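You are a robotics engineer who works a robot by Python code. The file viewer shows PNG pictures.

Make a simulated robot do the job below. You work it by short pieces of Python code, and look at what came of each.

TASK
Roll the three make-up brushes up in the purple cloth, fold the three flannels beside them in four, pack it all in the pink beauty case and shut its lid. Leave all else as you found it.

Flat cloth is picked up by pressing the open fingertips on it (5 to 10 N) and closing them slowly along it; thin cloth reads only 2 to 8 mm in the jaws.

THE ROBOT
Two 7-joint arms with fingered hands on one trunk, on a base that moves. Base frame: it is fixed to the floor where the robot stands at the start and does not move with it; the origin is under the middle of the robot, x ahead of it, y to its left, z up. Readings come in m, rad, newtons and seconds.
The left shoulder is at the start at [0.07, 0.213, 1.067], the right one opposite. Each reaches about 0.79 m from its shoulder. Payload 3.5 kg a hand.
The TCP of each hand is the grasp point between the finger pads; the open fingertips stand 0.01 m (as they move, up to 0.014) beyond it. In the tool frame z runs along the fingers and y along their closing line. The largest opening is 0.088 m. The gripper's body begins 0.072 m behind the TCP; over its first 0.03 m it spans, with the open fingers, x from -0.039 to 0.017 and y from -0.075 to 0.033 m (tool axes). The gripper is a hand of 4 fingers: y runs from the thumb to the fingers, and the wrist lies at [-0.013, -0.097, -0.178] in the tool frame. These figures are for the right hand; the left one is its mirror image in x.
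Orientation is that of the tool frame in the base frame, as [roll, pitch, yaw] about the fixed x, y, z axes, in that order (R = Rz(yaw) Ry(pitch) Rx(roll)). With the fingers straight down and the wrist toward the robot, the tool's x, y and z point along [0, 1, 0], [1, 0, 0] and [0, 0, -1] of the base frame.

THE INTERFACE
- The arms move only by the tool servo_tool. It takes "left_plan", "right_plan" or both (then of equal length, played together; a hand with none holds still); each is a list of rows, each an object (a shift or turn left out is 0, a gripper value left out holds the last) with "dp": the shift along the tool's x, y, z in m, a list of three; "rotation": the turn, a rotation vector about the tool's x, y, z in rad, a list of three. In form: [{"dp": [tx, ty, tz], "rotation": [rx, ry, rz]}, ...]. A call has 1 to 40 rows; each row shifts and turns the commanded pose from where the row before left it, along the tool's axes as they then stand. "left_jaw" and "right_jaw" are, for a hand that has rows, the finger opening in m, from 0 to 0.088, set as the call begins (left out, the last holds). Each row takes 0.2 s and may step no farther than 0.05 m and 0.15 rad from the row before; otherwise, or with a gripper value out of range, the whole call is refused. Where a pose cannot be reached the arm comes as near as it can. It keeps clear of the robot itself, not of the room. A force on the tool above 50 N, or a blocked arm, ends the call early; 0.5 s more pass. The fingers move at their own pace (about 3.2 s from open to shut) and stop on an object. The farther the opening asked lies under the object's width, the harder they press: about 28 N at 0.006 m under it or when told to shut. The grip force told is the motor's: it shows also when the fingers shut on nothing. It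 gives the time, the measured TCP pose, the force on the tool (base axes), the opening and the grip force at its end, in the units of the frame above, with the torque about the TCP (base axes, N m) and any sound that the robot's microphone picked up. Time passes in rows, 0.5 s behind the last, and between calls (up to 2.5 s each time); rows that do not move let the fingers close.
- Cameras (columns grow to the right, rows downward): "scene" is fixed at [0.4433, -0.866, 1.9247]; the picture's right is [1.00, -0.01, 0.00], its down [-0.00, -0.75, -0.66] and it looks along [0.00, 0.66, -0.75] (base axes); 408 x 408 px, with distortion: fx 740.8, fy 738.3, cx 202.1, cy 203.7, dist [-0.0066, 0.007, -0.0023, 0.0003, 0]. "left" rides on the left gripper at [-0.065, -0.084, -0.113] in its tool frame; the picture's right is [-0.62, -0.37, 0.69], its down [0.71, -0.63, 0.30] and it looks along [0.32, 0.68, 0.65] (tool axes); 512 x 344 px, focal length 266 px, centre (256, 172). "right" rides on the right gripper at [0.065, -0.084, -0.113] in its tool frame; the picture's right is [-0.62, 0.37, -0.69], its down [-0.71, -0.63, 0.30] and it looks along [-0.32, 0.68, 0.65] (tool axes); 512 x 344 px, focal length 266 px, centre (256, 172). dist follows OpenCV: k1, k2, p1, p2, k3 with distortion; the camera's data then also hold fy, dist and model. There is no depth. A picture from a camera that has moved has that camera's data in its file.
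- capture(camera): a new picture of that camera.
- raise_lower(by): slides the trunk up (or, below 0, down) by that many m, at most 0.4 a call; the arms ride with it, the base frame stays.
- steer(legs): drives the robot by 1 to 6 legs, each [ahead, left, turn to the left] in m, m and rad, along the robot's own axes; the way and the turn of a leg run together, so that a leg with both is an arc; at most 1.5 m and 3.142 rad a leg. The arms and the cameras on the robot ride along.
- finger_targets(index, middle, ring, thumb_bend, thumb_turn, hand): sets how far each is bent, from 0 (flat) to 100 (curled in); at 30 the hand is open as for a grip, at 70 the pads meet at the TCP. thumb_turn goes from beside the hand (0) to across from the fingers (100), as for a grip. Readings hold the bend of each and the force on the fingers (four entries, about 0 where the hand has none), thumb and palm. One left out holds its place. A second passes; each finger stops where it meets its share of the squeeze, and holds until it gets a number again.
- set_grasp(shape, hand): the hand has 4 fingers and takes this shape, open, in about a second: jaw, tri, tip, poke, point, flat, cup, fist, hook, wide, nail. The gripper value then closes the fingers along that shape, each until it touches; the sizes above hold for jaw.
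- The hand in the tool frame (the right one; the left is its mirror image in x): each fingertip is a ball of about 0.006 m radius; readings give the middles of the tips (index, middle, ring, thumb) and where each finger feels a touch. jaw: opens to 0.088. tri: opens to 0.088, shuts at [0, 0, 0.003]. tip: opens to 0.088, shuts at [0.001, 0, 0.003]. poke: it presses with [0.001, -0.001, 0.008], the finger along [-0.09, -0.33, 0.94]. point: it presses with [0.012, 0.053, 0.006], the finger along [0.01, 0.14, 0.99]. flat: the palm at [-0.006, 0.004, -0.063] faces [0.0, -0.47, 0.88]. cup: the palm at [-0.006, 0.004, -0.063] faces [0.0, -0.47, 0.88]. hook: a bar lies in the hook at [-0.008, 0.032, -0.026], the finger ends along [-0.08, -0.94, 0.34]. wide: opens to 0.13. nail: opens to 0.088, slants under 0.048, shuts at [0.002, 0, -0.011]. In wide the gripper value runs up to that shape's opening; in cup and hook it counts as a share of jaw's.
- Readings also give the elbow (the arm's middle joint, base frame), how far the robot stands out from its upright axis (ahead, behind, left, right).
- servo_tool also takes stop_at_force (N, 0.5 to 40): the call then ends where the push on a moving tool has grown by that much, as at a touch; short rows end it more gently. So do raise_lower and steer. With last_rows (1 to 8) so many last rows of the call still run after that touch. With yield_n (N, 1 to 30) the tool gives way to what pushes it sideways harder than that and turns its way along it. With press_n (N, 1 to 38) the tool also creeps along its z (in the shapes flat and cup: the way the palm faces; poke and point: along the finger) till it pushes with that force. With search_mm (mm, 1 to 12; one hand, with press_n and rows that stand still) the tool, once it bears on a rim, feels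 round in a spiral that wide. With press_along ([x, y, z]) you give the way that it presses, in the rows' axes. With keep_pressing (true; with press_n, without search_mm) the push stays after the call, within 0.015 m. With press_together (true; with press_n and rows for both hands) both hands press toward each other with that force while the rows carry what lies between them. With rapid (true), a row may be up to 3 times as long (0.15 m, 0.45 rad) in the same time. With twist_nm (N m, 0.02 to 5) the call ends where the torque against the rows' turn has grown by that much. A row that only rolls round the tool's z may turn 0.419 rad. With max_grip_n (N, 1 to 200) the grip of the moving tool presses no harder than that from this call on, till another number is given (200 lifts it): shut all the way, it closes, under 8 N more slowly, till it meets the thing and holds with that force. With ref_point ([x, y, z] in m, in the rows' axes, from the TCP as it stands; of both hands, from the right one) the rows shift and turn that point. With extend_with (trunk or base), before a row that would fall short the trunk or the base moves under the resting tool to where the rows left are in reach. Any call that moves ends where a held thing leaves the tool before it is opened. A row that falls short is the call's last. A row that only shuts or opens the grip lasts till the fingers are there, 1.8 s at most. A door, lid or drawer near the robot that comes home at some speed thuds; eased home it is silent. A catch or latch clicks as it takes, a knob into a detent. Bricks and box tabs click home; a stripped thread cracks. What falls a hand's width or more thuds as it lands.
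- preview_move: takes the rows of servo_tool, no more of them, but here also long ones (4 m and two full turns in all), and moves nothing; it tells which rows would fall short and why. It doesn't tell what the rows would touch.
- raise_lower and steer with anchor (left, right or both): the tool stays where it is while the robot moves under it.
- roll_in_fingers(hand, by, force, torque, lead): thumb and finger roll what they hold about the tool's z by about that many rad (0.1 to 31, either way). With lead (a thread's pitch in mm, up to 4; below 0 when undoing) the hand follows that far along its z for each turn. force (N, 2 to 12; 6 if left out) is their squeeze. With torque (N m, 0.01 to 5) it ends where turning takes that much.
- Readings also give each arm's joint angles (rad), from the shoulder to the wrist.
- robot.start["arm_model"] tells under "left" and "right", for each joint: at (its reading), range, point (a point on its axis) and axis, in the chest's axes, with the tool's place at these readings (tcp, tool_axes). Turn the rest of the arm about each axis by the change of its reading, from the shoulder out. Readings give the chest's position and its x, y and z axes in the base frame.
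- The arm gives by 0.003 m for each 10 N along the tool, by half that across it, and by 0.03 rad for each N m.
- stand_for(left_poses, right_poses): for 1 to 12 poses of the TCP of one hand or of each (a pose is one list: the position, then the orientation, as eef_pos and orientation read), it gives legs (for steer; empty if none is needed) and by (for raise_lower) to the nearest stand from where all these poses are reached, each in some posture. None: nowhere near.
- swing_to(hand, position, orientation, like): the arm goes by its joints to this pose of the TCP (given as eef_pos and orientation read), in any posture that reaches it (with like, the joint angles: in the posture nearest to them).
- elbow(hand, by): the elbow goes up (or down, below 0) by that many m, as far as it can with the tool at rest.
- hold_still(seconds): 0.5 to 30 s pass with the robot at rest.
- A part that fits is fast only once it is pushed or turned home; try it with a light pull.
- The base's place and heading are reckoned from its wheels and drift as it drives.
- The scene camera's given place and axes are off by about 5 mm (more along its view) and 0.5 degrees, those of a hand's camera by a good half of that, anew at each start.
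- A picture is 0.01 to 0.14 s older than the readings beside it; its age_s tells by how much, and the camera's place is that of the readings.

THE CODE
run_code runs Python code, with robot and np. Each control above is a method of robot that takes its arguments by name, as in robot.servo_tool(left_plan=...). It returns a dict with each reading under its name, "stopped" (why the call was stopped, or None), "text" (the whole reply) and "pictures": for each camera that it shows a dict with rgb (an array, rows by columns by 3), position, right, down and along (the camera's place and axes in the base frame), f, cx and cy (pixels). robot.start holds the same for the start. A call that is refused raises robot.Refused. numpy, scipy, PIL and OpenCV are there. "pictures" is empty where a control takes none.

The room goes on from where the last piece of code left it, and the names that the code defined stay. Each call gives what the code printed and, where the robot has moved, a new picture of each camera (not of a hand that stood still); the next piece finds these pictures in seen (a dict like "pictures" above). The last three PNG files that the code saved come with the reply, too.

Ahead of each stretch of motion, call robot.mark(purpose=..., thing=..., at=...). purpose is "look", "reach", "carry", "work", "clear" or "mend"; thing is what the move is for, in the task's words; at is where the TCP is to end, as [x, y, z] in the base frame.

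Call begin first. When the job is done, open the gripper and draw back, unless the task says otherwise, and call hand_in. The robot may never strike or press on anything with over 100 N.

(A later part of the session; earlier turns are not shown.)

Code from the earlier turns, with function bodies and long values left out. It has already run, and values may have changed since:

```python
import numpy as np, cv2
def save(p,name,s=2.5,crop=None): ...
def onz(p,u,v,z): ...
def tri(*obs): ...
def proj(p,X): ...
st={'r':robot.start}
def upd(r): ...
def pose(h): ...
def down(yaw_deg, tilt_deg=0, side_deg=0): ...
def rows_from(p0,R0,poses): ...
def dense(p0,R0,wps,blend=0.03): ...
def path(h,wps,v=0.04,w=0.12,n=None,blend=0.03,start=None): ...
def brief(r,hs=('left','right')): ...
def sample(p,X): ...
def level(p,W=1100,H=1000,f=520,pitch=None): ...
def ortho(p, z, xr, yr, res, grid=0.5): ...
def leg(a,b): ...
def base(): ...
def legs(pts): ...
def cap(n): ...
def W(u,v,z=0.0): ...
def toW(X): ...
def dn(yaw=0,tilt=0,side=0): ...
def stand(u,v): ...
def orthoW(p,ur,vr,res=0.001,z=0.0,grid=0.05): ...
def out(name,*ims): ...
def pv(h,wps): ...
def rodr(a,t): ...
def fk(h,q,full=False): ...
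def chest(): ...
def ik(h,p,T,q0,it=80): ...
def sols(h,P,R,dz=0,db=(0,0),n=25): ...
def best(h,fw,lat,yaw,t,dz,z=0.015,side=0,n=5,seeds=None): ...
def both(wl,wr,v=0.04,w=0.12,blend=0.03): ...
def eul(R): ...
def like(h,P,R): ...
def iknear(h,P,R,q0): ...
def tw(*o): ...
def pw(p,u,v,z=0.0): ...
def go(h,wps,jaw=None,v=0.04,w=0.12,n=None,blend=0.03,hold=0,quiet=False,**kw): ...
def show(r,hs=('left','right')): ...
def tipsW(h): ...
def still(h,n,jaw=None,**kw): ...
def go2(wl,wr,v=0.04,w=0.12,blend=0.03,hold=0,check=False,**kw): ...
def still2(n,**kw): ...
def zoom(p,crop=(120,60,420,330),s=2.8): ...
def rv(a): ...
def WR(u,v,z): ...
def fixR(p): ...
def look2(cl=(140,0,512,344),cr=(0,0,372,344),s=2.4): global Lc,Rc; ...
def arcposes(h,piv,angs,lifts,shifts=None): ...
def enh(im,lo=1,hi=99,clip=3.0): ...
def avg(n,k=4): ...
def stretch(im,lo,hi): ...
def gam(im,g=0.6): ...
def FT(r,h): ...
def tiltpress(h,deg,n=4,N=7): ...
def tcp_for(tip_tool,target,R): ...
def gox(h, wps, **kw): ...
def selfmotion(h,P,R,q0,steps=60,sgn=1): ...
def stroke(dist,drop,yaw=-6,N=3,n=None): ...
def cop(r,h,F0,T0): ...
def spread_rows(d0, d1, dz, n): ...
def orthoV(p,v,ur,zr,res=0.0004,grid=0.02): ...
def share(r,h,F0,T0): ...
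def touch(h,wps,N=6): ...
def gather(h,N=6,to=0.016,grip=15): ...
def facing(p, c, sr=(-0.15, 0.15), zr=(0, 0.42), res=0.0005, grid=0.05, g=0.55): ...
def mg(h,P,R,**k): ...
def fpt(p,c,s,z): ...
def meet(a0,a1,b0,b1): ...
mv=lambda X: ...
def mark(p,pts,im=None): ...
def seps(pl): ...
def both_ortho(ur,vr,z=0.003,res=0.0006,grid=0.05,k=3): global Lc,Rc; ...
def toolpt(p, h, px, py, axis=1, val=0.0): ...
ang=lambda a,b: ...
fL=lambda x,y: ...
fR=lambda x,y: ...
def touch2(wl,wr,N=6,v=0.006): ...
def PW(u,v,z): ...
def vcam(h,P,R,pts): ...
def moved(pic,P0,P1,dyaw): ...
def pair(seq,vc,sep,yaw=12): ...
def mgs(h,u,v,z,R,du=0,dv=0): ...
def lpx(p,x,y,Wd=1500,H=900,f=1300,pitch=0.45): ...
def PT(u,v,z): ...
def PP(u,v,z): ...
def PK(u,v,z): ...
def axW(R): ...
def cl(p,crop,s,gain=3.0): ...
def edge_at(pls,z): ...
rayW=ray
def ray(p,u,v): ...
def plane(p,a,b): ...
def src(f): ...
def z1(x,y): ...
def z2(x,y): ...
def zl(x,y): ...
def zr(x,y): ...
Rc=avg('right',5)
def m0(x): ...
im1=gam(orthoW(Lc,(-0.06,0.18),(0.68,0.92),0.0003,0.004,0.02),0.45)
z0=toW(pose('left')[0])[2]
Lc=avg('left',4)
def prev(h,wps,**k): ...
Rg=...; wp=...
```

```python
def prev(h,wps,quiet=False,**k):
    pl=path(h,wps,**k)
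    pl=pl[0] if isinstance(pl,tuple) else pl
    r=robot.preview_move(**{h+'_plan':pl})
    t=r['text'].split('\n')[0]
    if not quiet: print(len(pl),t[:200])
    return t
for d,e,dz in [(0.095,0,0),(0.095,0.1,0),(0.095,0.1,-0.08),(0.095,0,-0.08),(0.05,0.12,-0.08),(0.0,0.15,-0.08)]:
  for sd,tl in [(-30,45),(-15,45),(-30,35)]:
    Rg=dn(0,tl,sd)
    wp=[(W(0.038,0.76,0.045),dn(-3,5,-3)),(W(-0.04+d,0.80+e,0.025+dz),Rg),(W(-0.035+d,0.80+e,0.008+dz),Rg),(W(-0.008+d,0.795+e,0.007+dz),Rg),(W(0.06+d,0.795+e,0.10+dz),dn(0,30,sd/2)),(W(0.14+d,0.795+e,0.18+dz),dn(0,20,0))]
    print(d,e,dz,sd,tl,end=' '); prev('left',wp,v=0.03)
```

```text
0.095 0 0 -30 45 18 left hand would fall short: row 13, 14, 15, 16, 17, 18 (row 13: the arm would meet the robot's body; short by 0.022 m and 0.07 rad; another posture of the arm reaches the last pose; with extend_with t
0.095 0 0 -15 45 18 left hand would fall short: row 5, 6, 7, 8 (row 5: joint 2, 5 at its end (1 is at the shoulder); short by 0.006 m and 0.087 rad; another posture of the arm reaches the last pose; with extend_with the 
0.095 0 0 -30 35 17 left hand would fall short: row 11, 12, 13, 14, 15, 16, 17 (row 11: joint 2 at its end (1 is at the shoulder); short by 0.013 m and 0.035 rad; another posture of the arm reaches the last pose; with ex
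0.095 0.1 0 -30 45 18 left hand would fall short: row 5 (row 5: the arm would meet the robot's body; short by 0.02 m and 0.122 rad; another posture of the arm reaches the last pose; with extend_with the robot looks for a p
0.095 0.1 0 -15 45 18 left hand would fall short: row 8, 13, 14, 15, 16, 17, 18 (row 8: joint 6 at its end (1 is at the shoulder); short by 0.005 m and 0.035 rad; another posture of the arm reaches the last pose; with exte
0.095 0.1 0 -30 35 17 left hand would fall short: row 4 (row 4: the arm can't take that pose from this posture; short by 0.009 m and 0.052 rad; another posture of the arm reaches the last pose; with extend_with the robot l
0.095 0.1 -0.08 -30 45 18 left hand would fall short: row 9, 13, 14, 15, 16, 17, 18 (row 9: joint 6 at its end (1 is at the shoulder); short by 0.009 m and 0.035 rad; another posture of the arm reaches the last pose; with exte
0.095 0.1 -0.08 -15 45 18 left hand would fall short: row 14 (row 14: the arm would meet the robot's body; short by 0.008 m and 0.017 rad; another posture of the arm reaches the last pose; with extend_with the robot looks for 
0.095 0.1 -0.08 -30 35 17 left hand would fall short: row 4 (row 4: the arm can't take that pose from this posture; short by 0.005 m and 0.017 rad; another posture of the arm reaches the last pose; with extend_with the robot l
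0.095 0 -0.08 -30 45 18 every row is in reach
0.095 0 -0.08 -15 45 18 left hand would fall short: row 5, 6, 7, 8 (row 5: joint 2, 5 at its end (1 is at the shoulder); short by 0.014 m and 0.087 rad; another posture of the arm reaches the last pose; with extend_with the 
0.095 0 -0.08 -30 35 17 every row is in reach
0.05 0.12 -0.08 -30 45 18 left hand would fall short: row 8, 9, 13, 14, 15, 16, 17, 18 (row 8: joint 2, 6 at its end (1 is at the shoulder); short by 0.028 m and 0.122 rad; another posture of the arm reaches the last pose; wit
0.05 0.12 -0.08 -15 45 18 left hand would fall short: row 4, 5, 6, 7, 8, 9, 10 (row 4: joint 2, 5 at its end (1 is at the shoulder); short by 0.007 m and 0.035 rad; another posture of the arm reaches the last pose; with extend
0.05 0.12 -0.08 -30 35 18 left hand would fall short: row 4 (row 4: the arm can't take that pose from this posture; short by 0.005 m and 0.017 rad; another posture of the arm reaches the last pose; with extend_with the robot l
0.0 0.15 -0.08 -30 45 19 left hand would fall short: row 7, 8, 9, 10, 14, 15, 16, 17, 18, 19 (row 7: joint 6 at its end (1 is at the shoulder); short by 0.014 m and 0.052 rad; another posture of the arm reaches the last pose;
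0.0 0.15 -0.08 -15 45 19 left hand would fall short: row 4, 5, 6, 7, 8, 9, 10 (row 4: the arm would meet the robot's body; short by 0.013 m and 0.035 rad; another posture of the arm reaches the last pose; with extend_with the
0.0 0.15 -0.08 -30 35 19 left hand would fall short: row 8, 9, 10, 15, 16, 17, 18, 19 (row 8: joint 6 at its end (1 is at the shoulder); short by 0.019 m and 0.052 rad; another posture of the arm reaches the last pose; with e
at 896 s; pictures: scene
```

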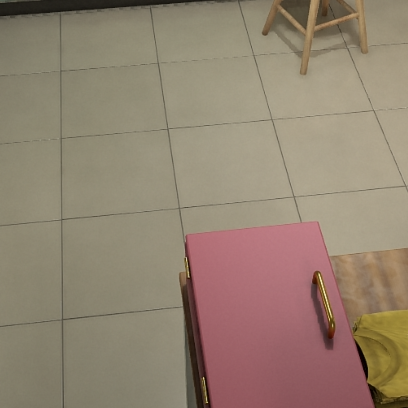

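```python
for d,e,dz in [(0.08,0,-0.08),(0.065,0,-0.08),(0.05,0,-0.08),(0.08,-0.03,-0.08)]:
  for sd,tl in [(-30,45),(-38,42),(-30,38)]:
    Rg=dn(0,tl,sd)
    wp=[(W(0.038,0.76,0.012),dn(-3,5,-3)),(W(-0.037+d,0.80+e,0.025+dz),Rg),(W(-0.033+d,0.80+e,0.008+dz),Rg),(W(-0.008+d,0.795+e,0.007+dz),Rg),(W(0.06+d,0.795+e,0.10+dz),dn(0,30,sd/2)),(W(0.14+d,0.795+e,0.18+dz),dn(0,20,0))]
    print(d,e,dz,sd,tl,end=' '); print(prev('left',wp,quiet=True,v=0.03)[:130])
```

```text
0.08 0 -0.08 -30 45 every row is in reach
0.08 0 -0.08 -38 42 left hand would fall short: row 13, 14, 15, 16 (row 13: joint 2 at its end (1 is at the shoulder); short by 0.008 m and 0.035 rad;
0.08 0 -0.08 -30 38 every row is in reach
0.065 0 -0.08 -30 45 every row is in reach
0.065 0 -0.08 -38 42 left hand would fall short: row 9, 14 (row 9: the arm would meet the robot's body; short by 0.004 m and 0.017 rad; another posture
0.065 0 -0.08 -30 38 every row is in reach
0.05 0 -0.08 -30 45 left hand would fall short: row 8 (row 8: joint 6 at its end (1 is at the shoulder); short by 0.004 m and 0.035 rad; another postu
0.05 0 -0.08 -38 42 left hand would fall short: row 9 (row 9: joint 2, 6 at its end (1 is at the shoulder); short by 0.016 m and 0.087 rad; another po
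0.05 0 -0.08 -30 38 every row is in reach
0.08 -0.03 -0.08 -30 45 every row is in reach
0.08 -0.03 -0.08 -38 42 every row is in reach
0.08 -0.03 -0.08 -30 38 every row is in reach
at 896 s; pictures: scene
```

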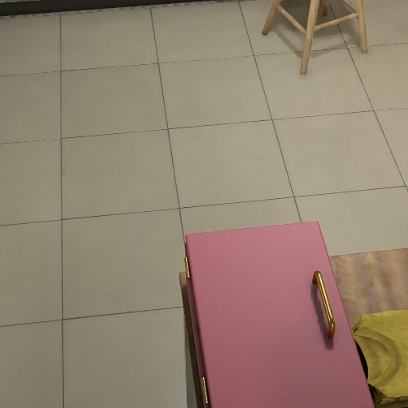

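```python
z0=toW(pose('left')[0])[2]
r=go('left',[(W(0.039,0.755,z0),dn(-3,0.3))],v=0.004,press_n=3,quiet=True)
robot.mark(purpose='reach',thing='black flannel',at=[float(x) for x in W(-0.008,0.795,0.007)])
r=robot.raise_lower(by=0.08); upd(r); show(r)
r=robot.steer(legs=[[-0.07,0,0]]); upd(r); show(r); print(base())
Lc=avg('left',3)
out('a.png', gam(zoom(Lc,(100,0,512,344),2.2),0.45), gam(orthoW(Lc,(-0.06,0.18),(0.66,0.92),0.0003,0.004,0.02),0.45))
```

```text
t 898.6 stopped: None
  left [0.0384 0.7548 0.0877] F [-0.1 -0.3 -1.1] gap 0.0421 grip 0.1 ff [0.0, 0.0, 0.0, 0.1, 0.0, 0.1] q [ 2.07 -0.22  0.56  2.17  0.71  0.63  0.56]
  right [0.2417 0.4584 0.222 ] F [0.1 0.1 0.8] gap 0.0262 grip 0.1 ff [0.1, 0.0, 0.0, 0.0, 0.0, 0.1] q [ 1.53  0.76  1.78  1.07  1.12 -0.32 -2.15]
t 900.2 stopped: None
  left [-0.034   0.7548  0.0889] F [-0.2 -0.6 -0.8] gap 0.0421 grip 0.0 ff [0.1, 0.0, 0.0, 0.0, 0.0, 0.0] q [ 2.07 -0.22  0.56  2.16  0.71  0.63  0.56]
  right [0.1692 0.4581 0.2233] F [-0.4 -0.   0.9] gap 0.0262 grip 0.1 ff [0.1, 0.0, 0.0, 0.1, 0.1, 0.0] q [ 1.53  0.76  1.77  1.07  1.11 -0.32 -2.15]
[ 1.347  -1.0472 -3.02  ]
at 900 s; pictures: scene, right, left, a.png
```

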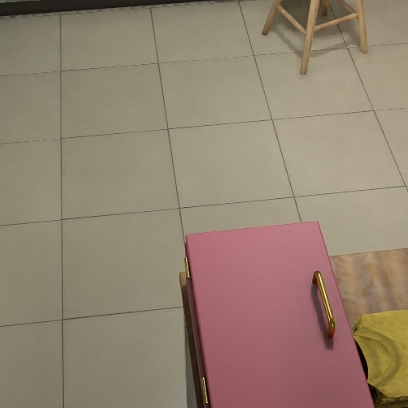

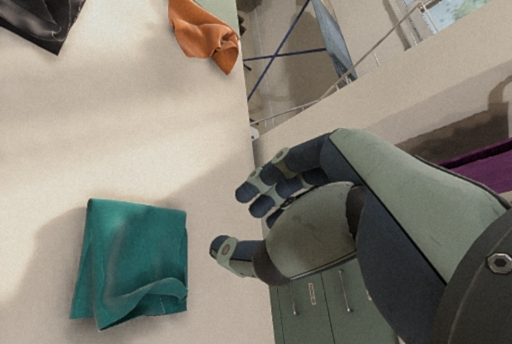

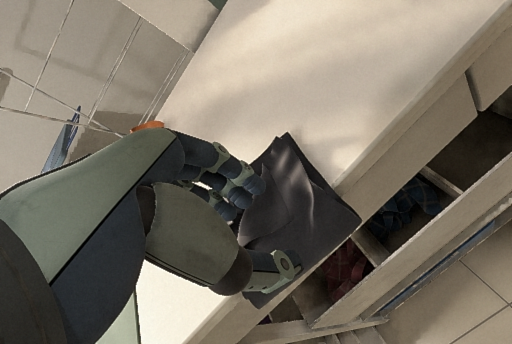

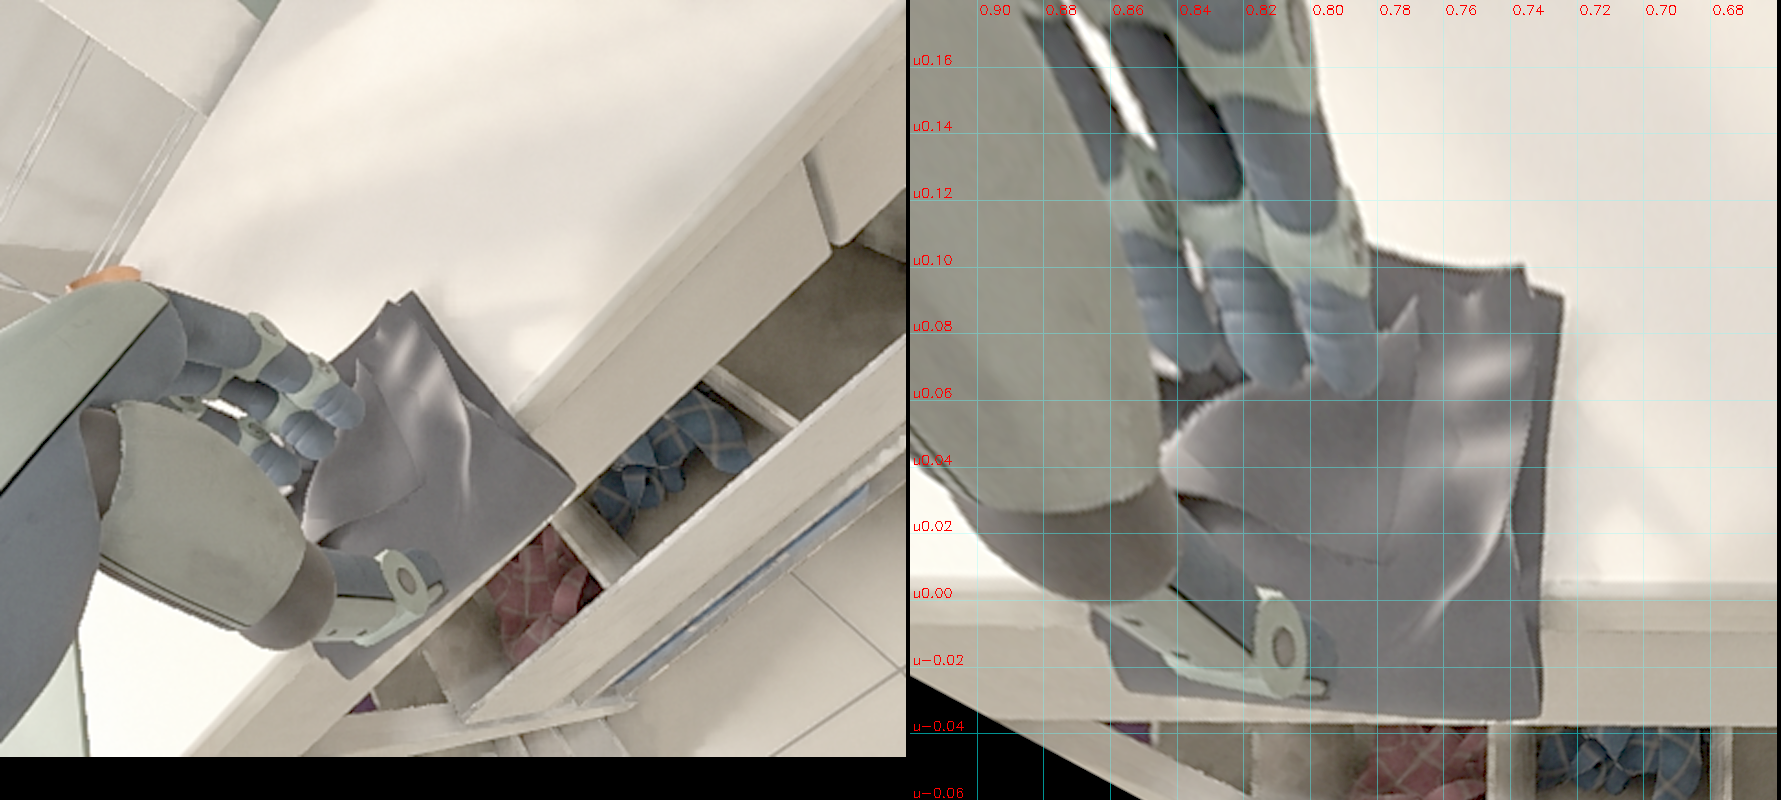

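```python
Rg=dn(0,44,-30)
wl=[(W(-0.04,0.795,0.035),dn(0,35,-22)),(W(-0.034,0.798,0.004),Rg),(W(-0.009,0.794,0.003),Rg)]
prev('left',wl,v=0.015)
r=go('left',wl,jaw=0.046,v=0.015,blend=0.01,hold=1)
print(tipsW('left'))
Lc=avg('left',3)
out('a.png', gam(zoom(Lc,(100,0,512,344),2.6),0.45))
```

```text
11 every row is in reach
t 902.9 stopped: None
  left [-0.0071  0.7935  0.0023] F [ 0.2  0.6 -1.4] gap 0.0443 grip 0.1 ff [0.1, 0.0, 0.1, 0.0, 0.0, 0.1] q [ 1.26 -0.17  0.06  1.66  0.75  1.96  0.95]
[[ 0.013   0.7878  0.0222]
 [ 0.0192  0.8011  0.0163]
 [ 0.0224  0.8128  0.0131]
 [-0.0272  0.7923 -0.0203]]
at 903 s; pictures: scene, left, a.png
```

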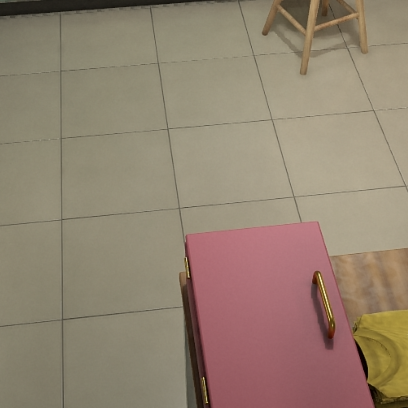

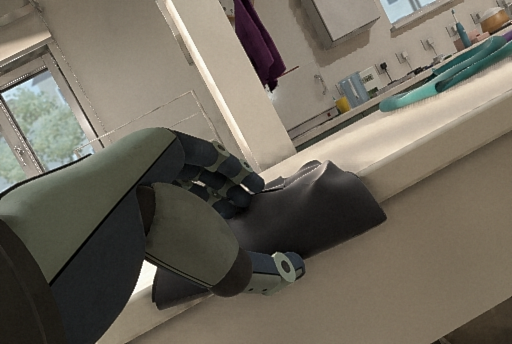

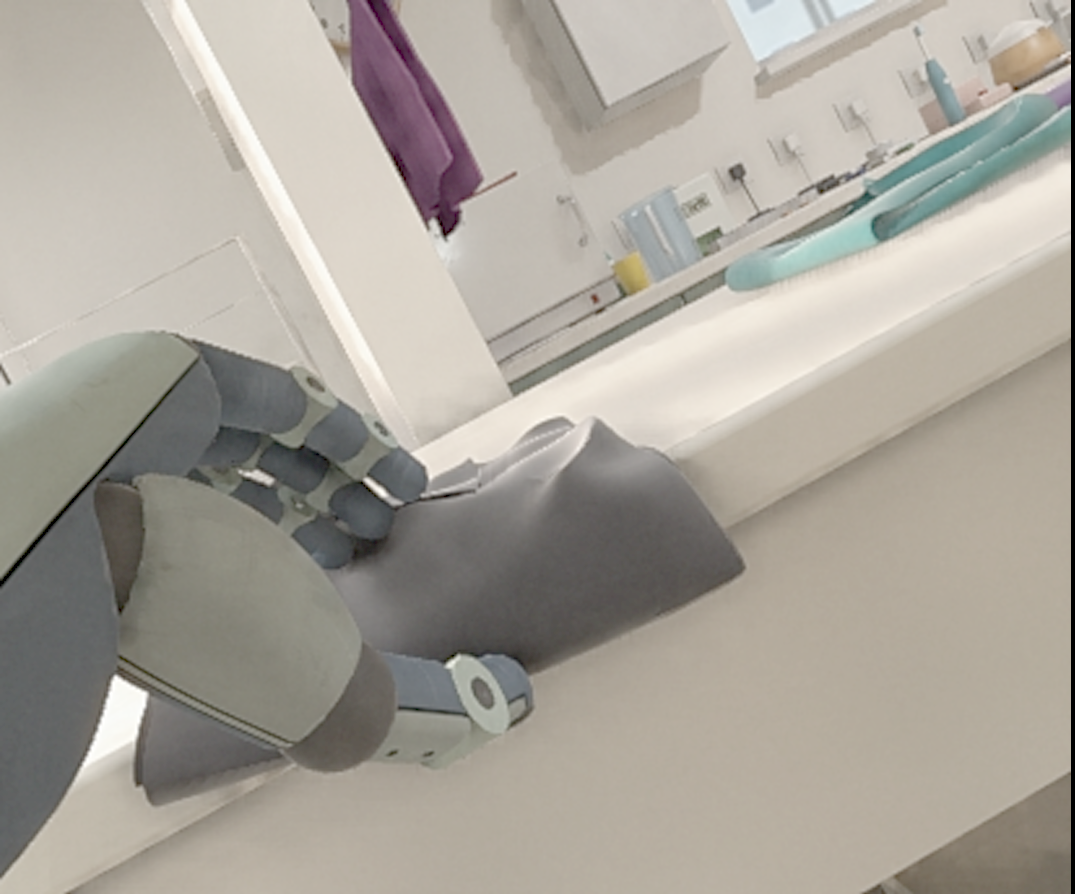

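```python
print(toW(Lc['position']))
def onu(p,x,y,u):
    o,d=rayW(p,x,y); return (o+d*(u-o[0])/d[0]).round(4)
for u in (-0.03,-0.025,-0.02,-0.015):
    print(u,onu(Lc,386.5,218,u),onu(Lc,100+535/2.6,670/2.6,u),onu(Lc,100+155/2.6,803/2.6,u))
print('table edge',onu(Lc,100+700/2.6,447/2.6,0.005),onu(Lc,100+735/2.6,523/2.6,0.005))
```

```text
[-0.1584  0.7944  0.0366]
-0.03 [-0.03    0.7409 -0.0204] [-0.03    0.7861 -0.0185] [-0.03    0.8596 -0.0062]
-0.025 [-0.025   0.7388 -0.0227] [-0.025   0.7858 -0.0206] [-0.025   0.8622 -0.0079]
-0.02 [-0.02    0.7367 -0.0249] [-0.02    0.7855 -0.0228] [-0.02    0.8647 -0.0096]
-0.015 [-0.015   0.7346 -0.0271] [-0.015   0.7851 -0.0249] [-0.015   0.8672 -0.0112]
table edge [ 0.005   0.723  -0.0045] [ 0.005   0.7236 -0.0252]
at 903 s; pictures: none, as the robot has not moved
```

```python
yw=axW(Rg)[1]
def tcp_thumb(u,z,g,v=0.794): 
    p=np.array([u,v,z])+(g/2+0.006)*yw; return W(*p)
wl=[(tcp_thumb(-0.030,-0.034,0.075),Rg)]
w2=[(tcp_thumb(-0.022,-0.038,0.075),Rg),(tcp_thumb(-0.012,-0.034,0.075),Rg),(tcp_thumb(-0.012,-0.002,0.075),Rg)]
prev('left',wl+w2,v=0.008)
r=go('left',wl,jaw=0.075,n=6,hold=1,stop_at_force=6)
print(tipsW('left'))
r=go('left',w2,v=0.006,blend=0.005,stop_at_force=6)
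print(tipsW('left'))
Lc=avg('left',3)
out('a.png', gam(zoom(Lc,(100,0,512,344),2.6),0.45))
```

```text
9 every row is in reach
t 905.2 stopped: None
  left [ 0.0012  0.7953 -0.0039] F [ 0.2  0.3 -1.4] gap 0.074 grip 0.0 ff [0.0, 0.0, 0.0, 0.0, 0.1, 0.0] q [ 1.25 -0.18  0.03  1.61  0.75  1.92  0.97]
[[ 0.0331  0.7897  0.0262]
 [ 0.0371  0.8019  0.0209]
 [ 0.0418  0.815   0.0179]
 [-0.0287  0.7948 -0.0366]]
t 907.7 stopped: None
  left [0.0194 0.7934 0.0273] F [ 0.1  0.4 -1.6] gap 0.074 grip 0.1 ff [0.1, 0.0, 0.0, 0.0, 0.0, 0.0] q [ 1.36 -0.2   0.04  1.71  0.74  1.9   0.99]
[[ 0.0514  0.788   0.0573]
 [ 0.0554  0.8002  0.0519]
 [ 0.0601  0.8132  0.0488]
 [-0.0106  0.7927 -0.0053]]
at 908 s; pictures: scene, left, a.png
```

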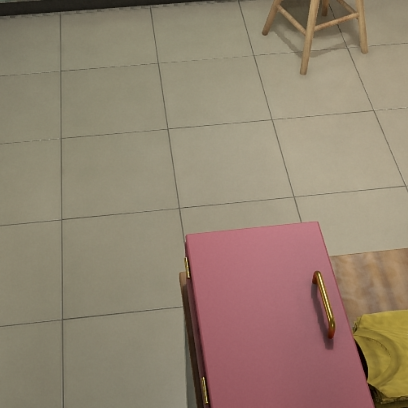

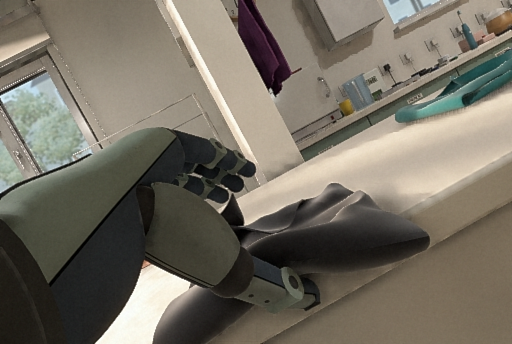

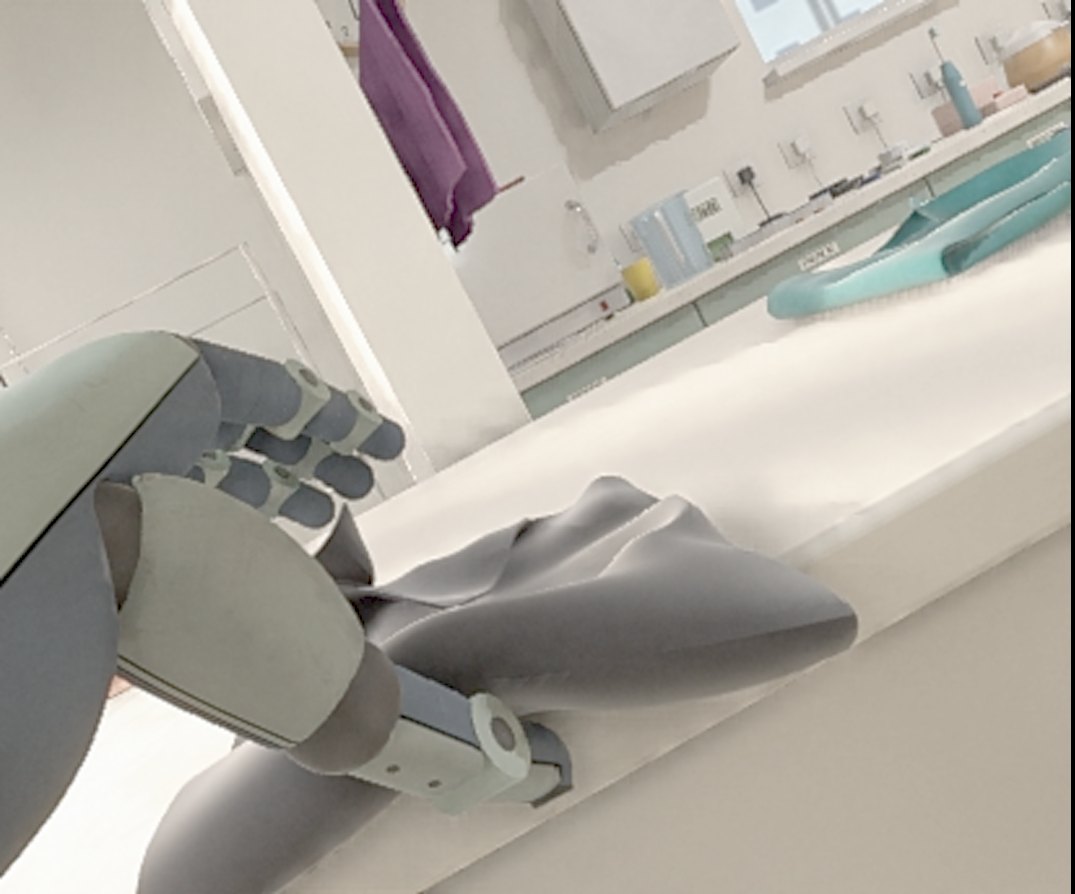

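```python
r=go('left',[(tcp_thumb(-0.011,0.005,0.0),Rg)],jaw=0,n=13,hold=4,max_grip_n=9)
print(tipsW('left'))
Lc=avg('left',3)
out('a.png', gam(zoom(Lc,(100,0,512,344),2.6),0.45))
```

```text
t 911.6 stopped: None
  left [-0.0063  0.7936  0.0125] F [1.  1.7 5. ] gap 0.0 grip 8.9 ff [0.1, 0.0, 0.0, 0.0, 0.0, 0.0] q [ 1.29 -0.16  0.07  1.7   0.73  1.97  0.92]
[[-0.0049  0.7867  0.0151]
 [ 0.002   0.7995  0.0082]
 [ 0.0052  0.8131  0.0067]
 [-0.0117  0.792   0.0023]]
at 912 s; pictures: scene, left, a.png
```

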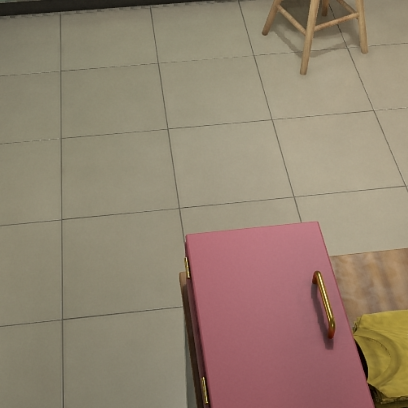

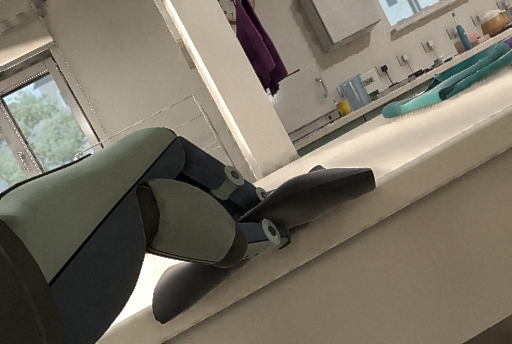

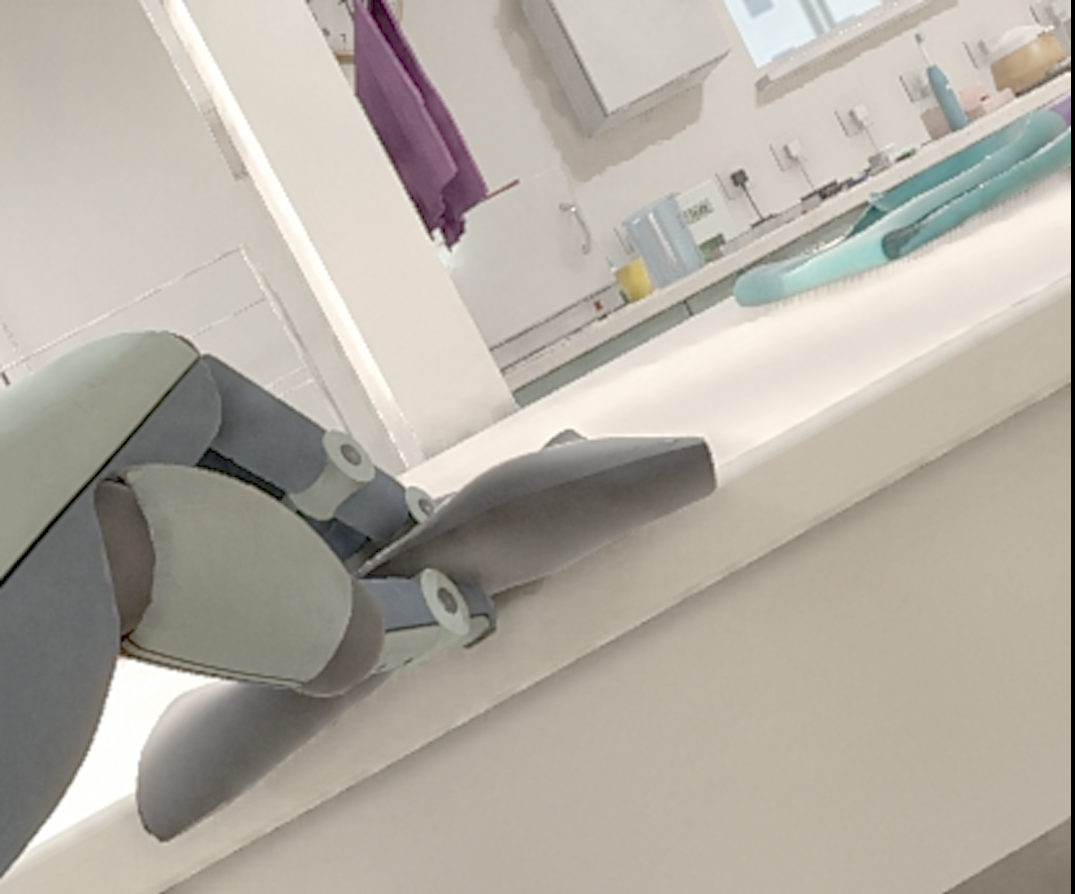

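```python
robot.mark(purpose='mend',thing='black flannel',at=[float(x) for x in W(0.13,0.77,0.19)])
wl=[(W(0.005,0.794,0.04),dn(0,42,-28)),(W(0.05,0.79,0.11),dn(0,34,-15)),(W(0.13,0.77,0.185),dn(0,25,0))]
wr=[(WR(0.2,0.47,0.19),dn(65,12)),(WR(0.22,0.49,0.16),dn(72,18)),(WR(0.24,0.51,0.14),dn(80,25))]
r=go2(wl,wr,v=0.014,w=0.08,hold=8,check=True)
Lc=avg('left',3); Rc=avg('right',4)
out('a.png', gam(zoom(Lc,(100,0,512,344),2.3),0.45), gam(zoom(Rc,(0,0,300,260),3.2),0.45))
```

```text
right hand would fall short: row 14, 15, 16, 17, 18 (row 14: the arm is stretched; short by 0.005 m and 0.017 rad; no clear posture reaches the last pose from here; it does with the base 0.1 m ahead and 0.0 to the left; it does with the tool turned by [0.017, 0.471, -0.227] rad about the base axes; with extend_with the robot looks for a place from which the rows are in reach)
left fingertips at the last pose, as now bent (base frame): [[0.78, -1.181, 1.023], [0.78, -1.196, 1.021], [0.783, -1.21, 1.025], [0.792, -1.185, 1.016]]
right fingertips at the last pose, as now bent (base frame): [[0.657, -0.958, 0.98], [0.643, -0.957, 0.98], [0.629, -0.956, 0.983], [0.653, -0.924, 0.965]]
Traceback (most recent call last):
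  File "code310", line 4, in <module>
    r=go2(wl,wr,v=0.014,w=0.08,hold=8,check=True)
  File "code29", line 7, in go2
    if 'every row' not in t: print(t); raise RuntimeError('not in reach')
                                       ^^^^^^^^^^^^^^^^^^^^^^^^^^^^^^^^^^
RuntimeError: not in reach
at 912 s; pictures: scene
```

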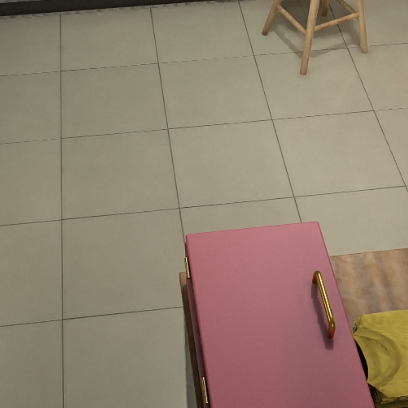

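```python
wr=[(WR(0.175,0.47,0.2),dn(62,12)),(WR(0.18,0.49,0.18),dn(68,18)),(WR(0.185,0.51,0.16),dn(75,25))]
r=go2(wl,wr,v=0.014,w=0.08,hold=8,check=True)
Lc=avg('left',3); Rc=avg('right',4)
out('a.png', gam(zoom(Lc,(100,0,512,344),2.3),0.45), gam(zoom(Rc,(0,0,300,260),3.2),0.45))
```

```text
t 917.7 stopped: None
  left [0.1316 0.771  0.1815] F [-0.1 -0.1 -1.3] gap 0.0 grip 9.0 ff [0.0, 0.0, 0.1, 0.0, 0.0, 0.1] q [ 2.16 -0.18  0.44  1.9   0.67  0.75  0.44]
  right [0.1757 0.5102 0.1519] F [0.3 0.5 0.5] gap 0.0262 grip 0.1 ff [0.1, 0.0, 0.0, 0.1, 0.0, 0.0] q [ 1.38  0.57  1.59  0.68  0.83 -0.94 -2.5 ]
at 918 s; pictures: scene, right, left, a.png
```

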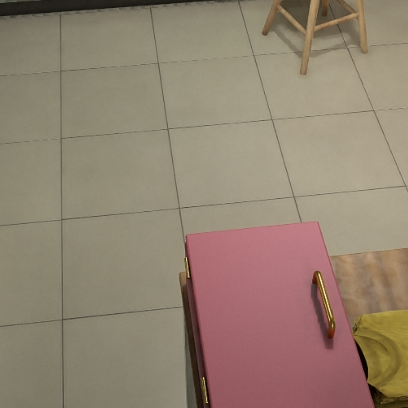

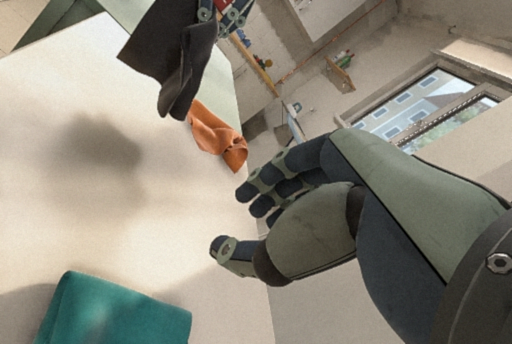

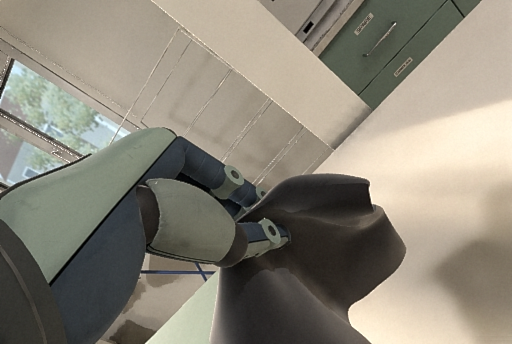

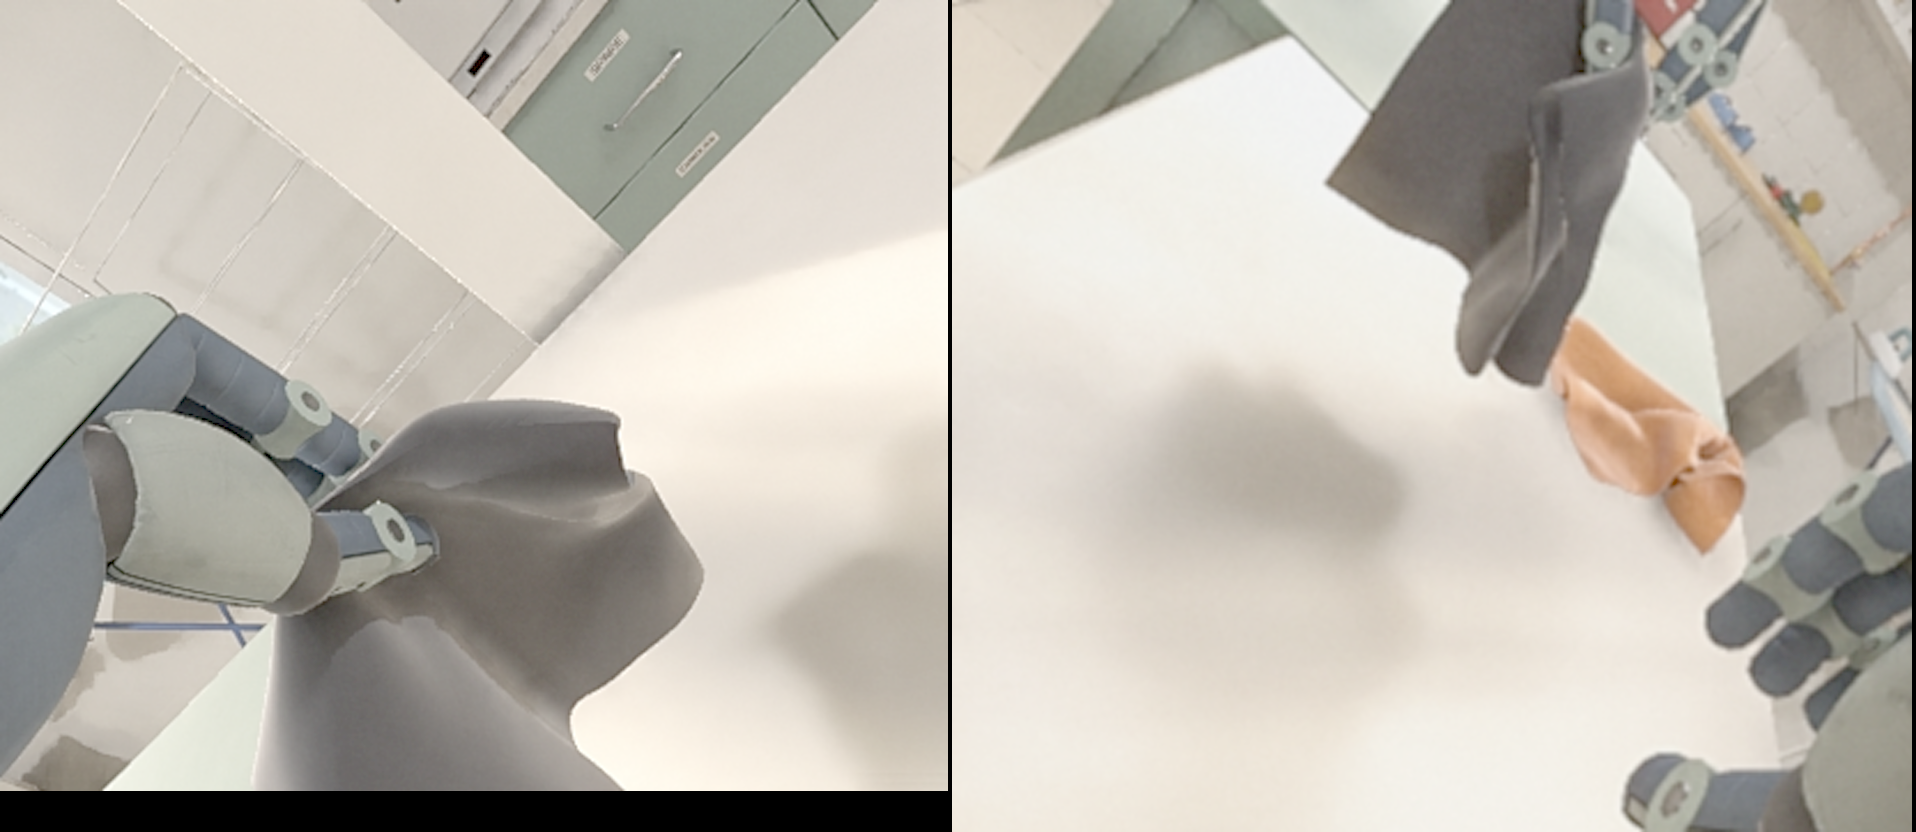

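```python
wl=[(W(0.17,0.745,0.17),dn(-55,25,0))]
r=gox('left',wl,v=0.014,w=0.1,hold=6)
Lc=avg('left',3); Rc=avg('right',5)
out('a.png', gam(zoom(Lc,(100,0,512,344),2.0),0.45), cl(Rc,(80,0,300,200),4.6,2.6))
```

```text
t 921.3 stopped: None
  left [0.1692 0.7456 0.1692] F [ 0.1  0.2 -1.4] gap 0.0 grip 9.0 ff [0.1, 0.1, 0.0, 0.0, 0.0, 0.0] q [ 1.93 -0.03 -0.15  1.35 -0.96  0.22 -0.73]
at 921 s; pictures: scene, left, a.png
```

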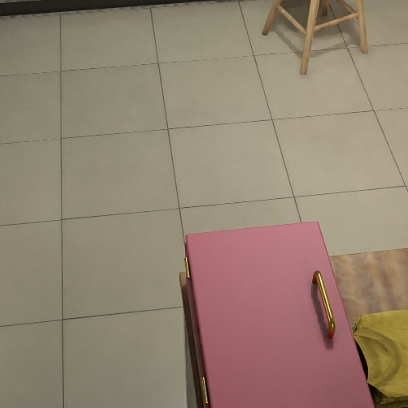

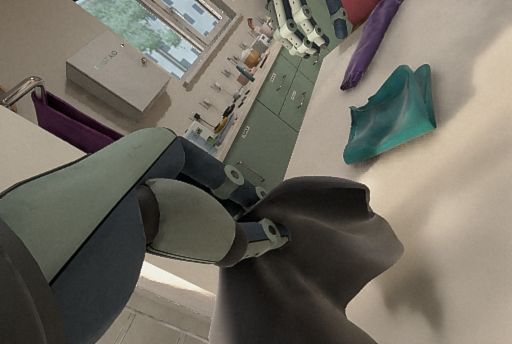

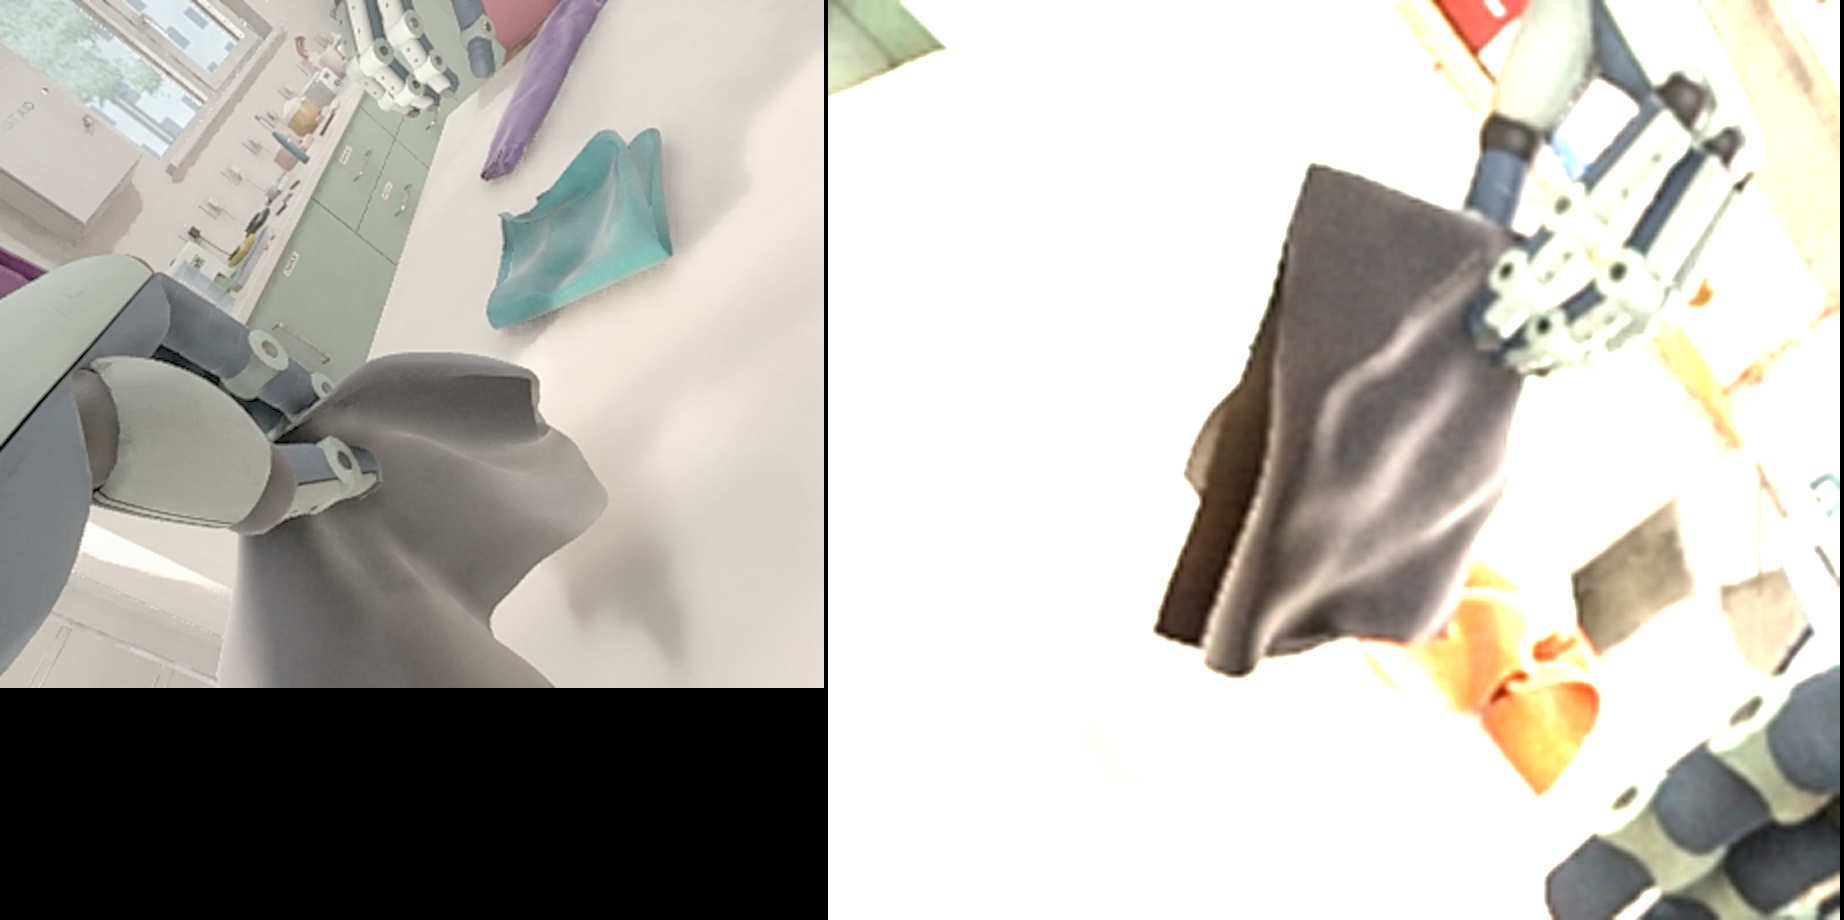

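```python
r=st['r']; print(r['left_bend'], r['left_fingertips'])
```

```text
[70.0, 70.0, 72.0, 70.0, 100.0] [[-0.0058, 0.0019, 0.004], [0.0087, 0.0016, 0.0048], [0.0232, 0.0011, 0.0001], [-0.0006, -0.0114, 0.0042]]
at 921 s; pictures: none, as the robot has not moved
```

```python
robot.mark(purpose='carry',thing='black flannel',at=[float(x) for x in W(0.065,0.65,0.02)])
wl=[(W(0.205,0.70,0.14),dn(-10,25)),(W(0.195,0.695,0.118),dn(-5,25)),(W(0.15,0.678,0.082),dn(-3,32))]
wr=[(WR(0.18,0.45,0.16),dn(75,22)),(WR(0.175,0.44,0.16),dn(75,20)),(WR(0.16,0.42,0.16),dn(75,18))]
w2=[(W(0.105,0.662,0.045),dn(-2,36)),(W(0.065,0.65,0.02),dn(0,38))]
prev('left',wl+w2,v=0.014)
r=go2(wl,wr,v=0.012,w=0.1,hold=1,check=True)
Lc=avg('left',3); Rc=avg('right',3)
out('a.png', gam(zoom(Lc,(100,0,512,344),2.0),0.45), cl(Rc,(40,0,260,200),4.4,2.6))
```

```text
22 every row is in reach
t 925.0 stopped: None
  left [0.1504 0.6777 0.0821] F [-0.3  0.2 -1.3] gap 0.0 grip 9.3 ff [0.0, 0.0, 0.1, 0.0, 0.1, 0.1] q [ 1.63 -0.2   0.66  1.41  0.77  1.02  0.11]
  right [0.1508 0.42   0.1517] F [0.5 0.4 0.8] gap 0.0262 grip 0.0 ff [0.0, 0.1, 0.0, 0.0, 0.0, 0.0] q [ 1.49  0.66  1.32  0.62  0.87 -1.11 -2.57]
at 925 s; pictures: scene, right, left, a.png
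```

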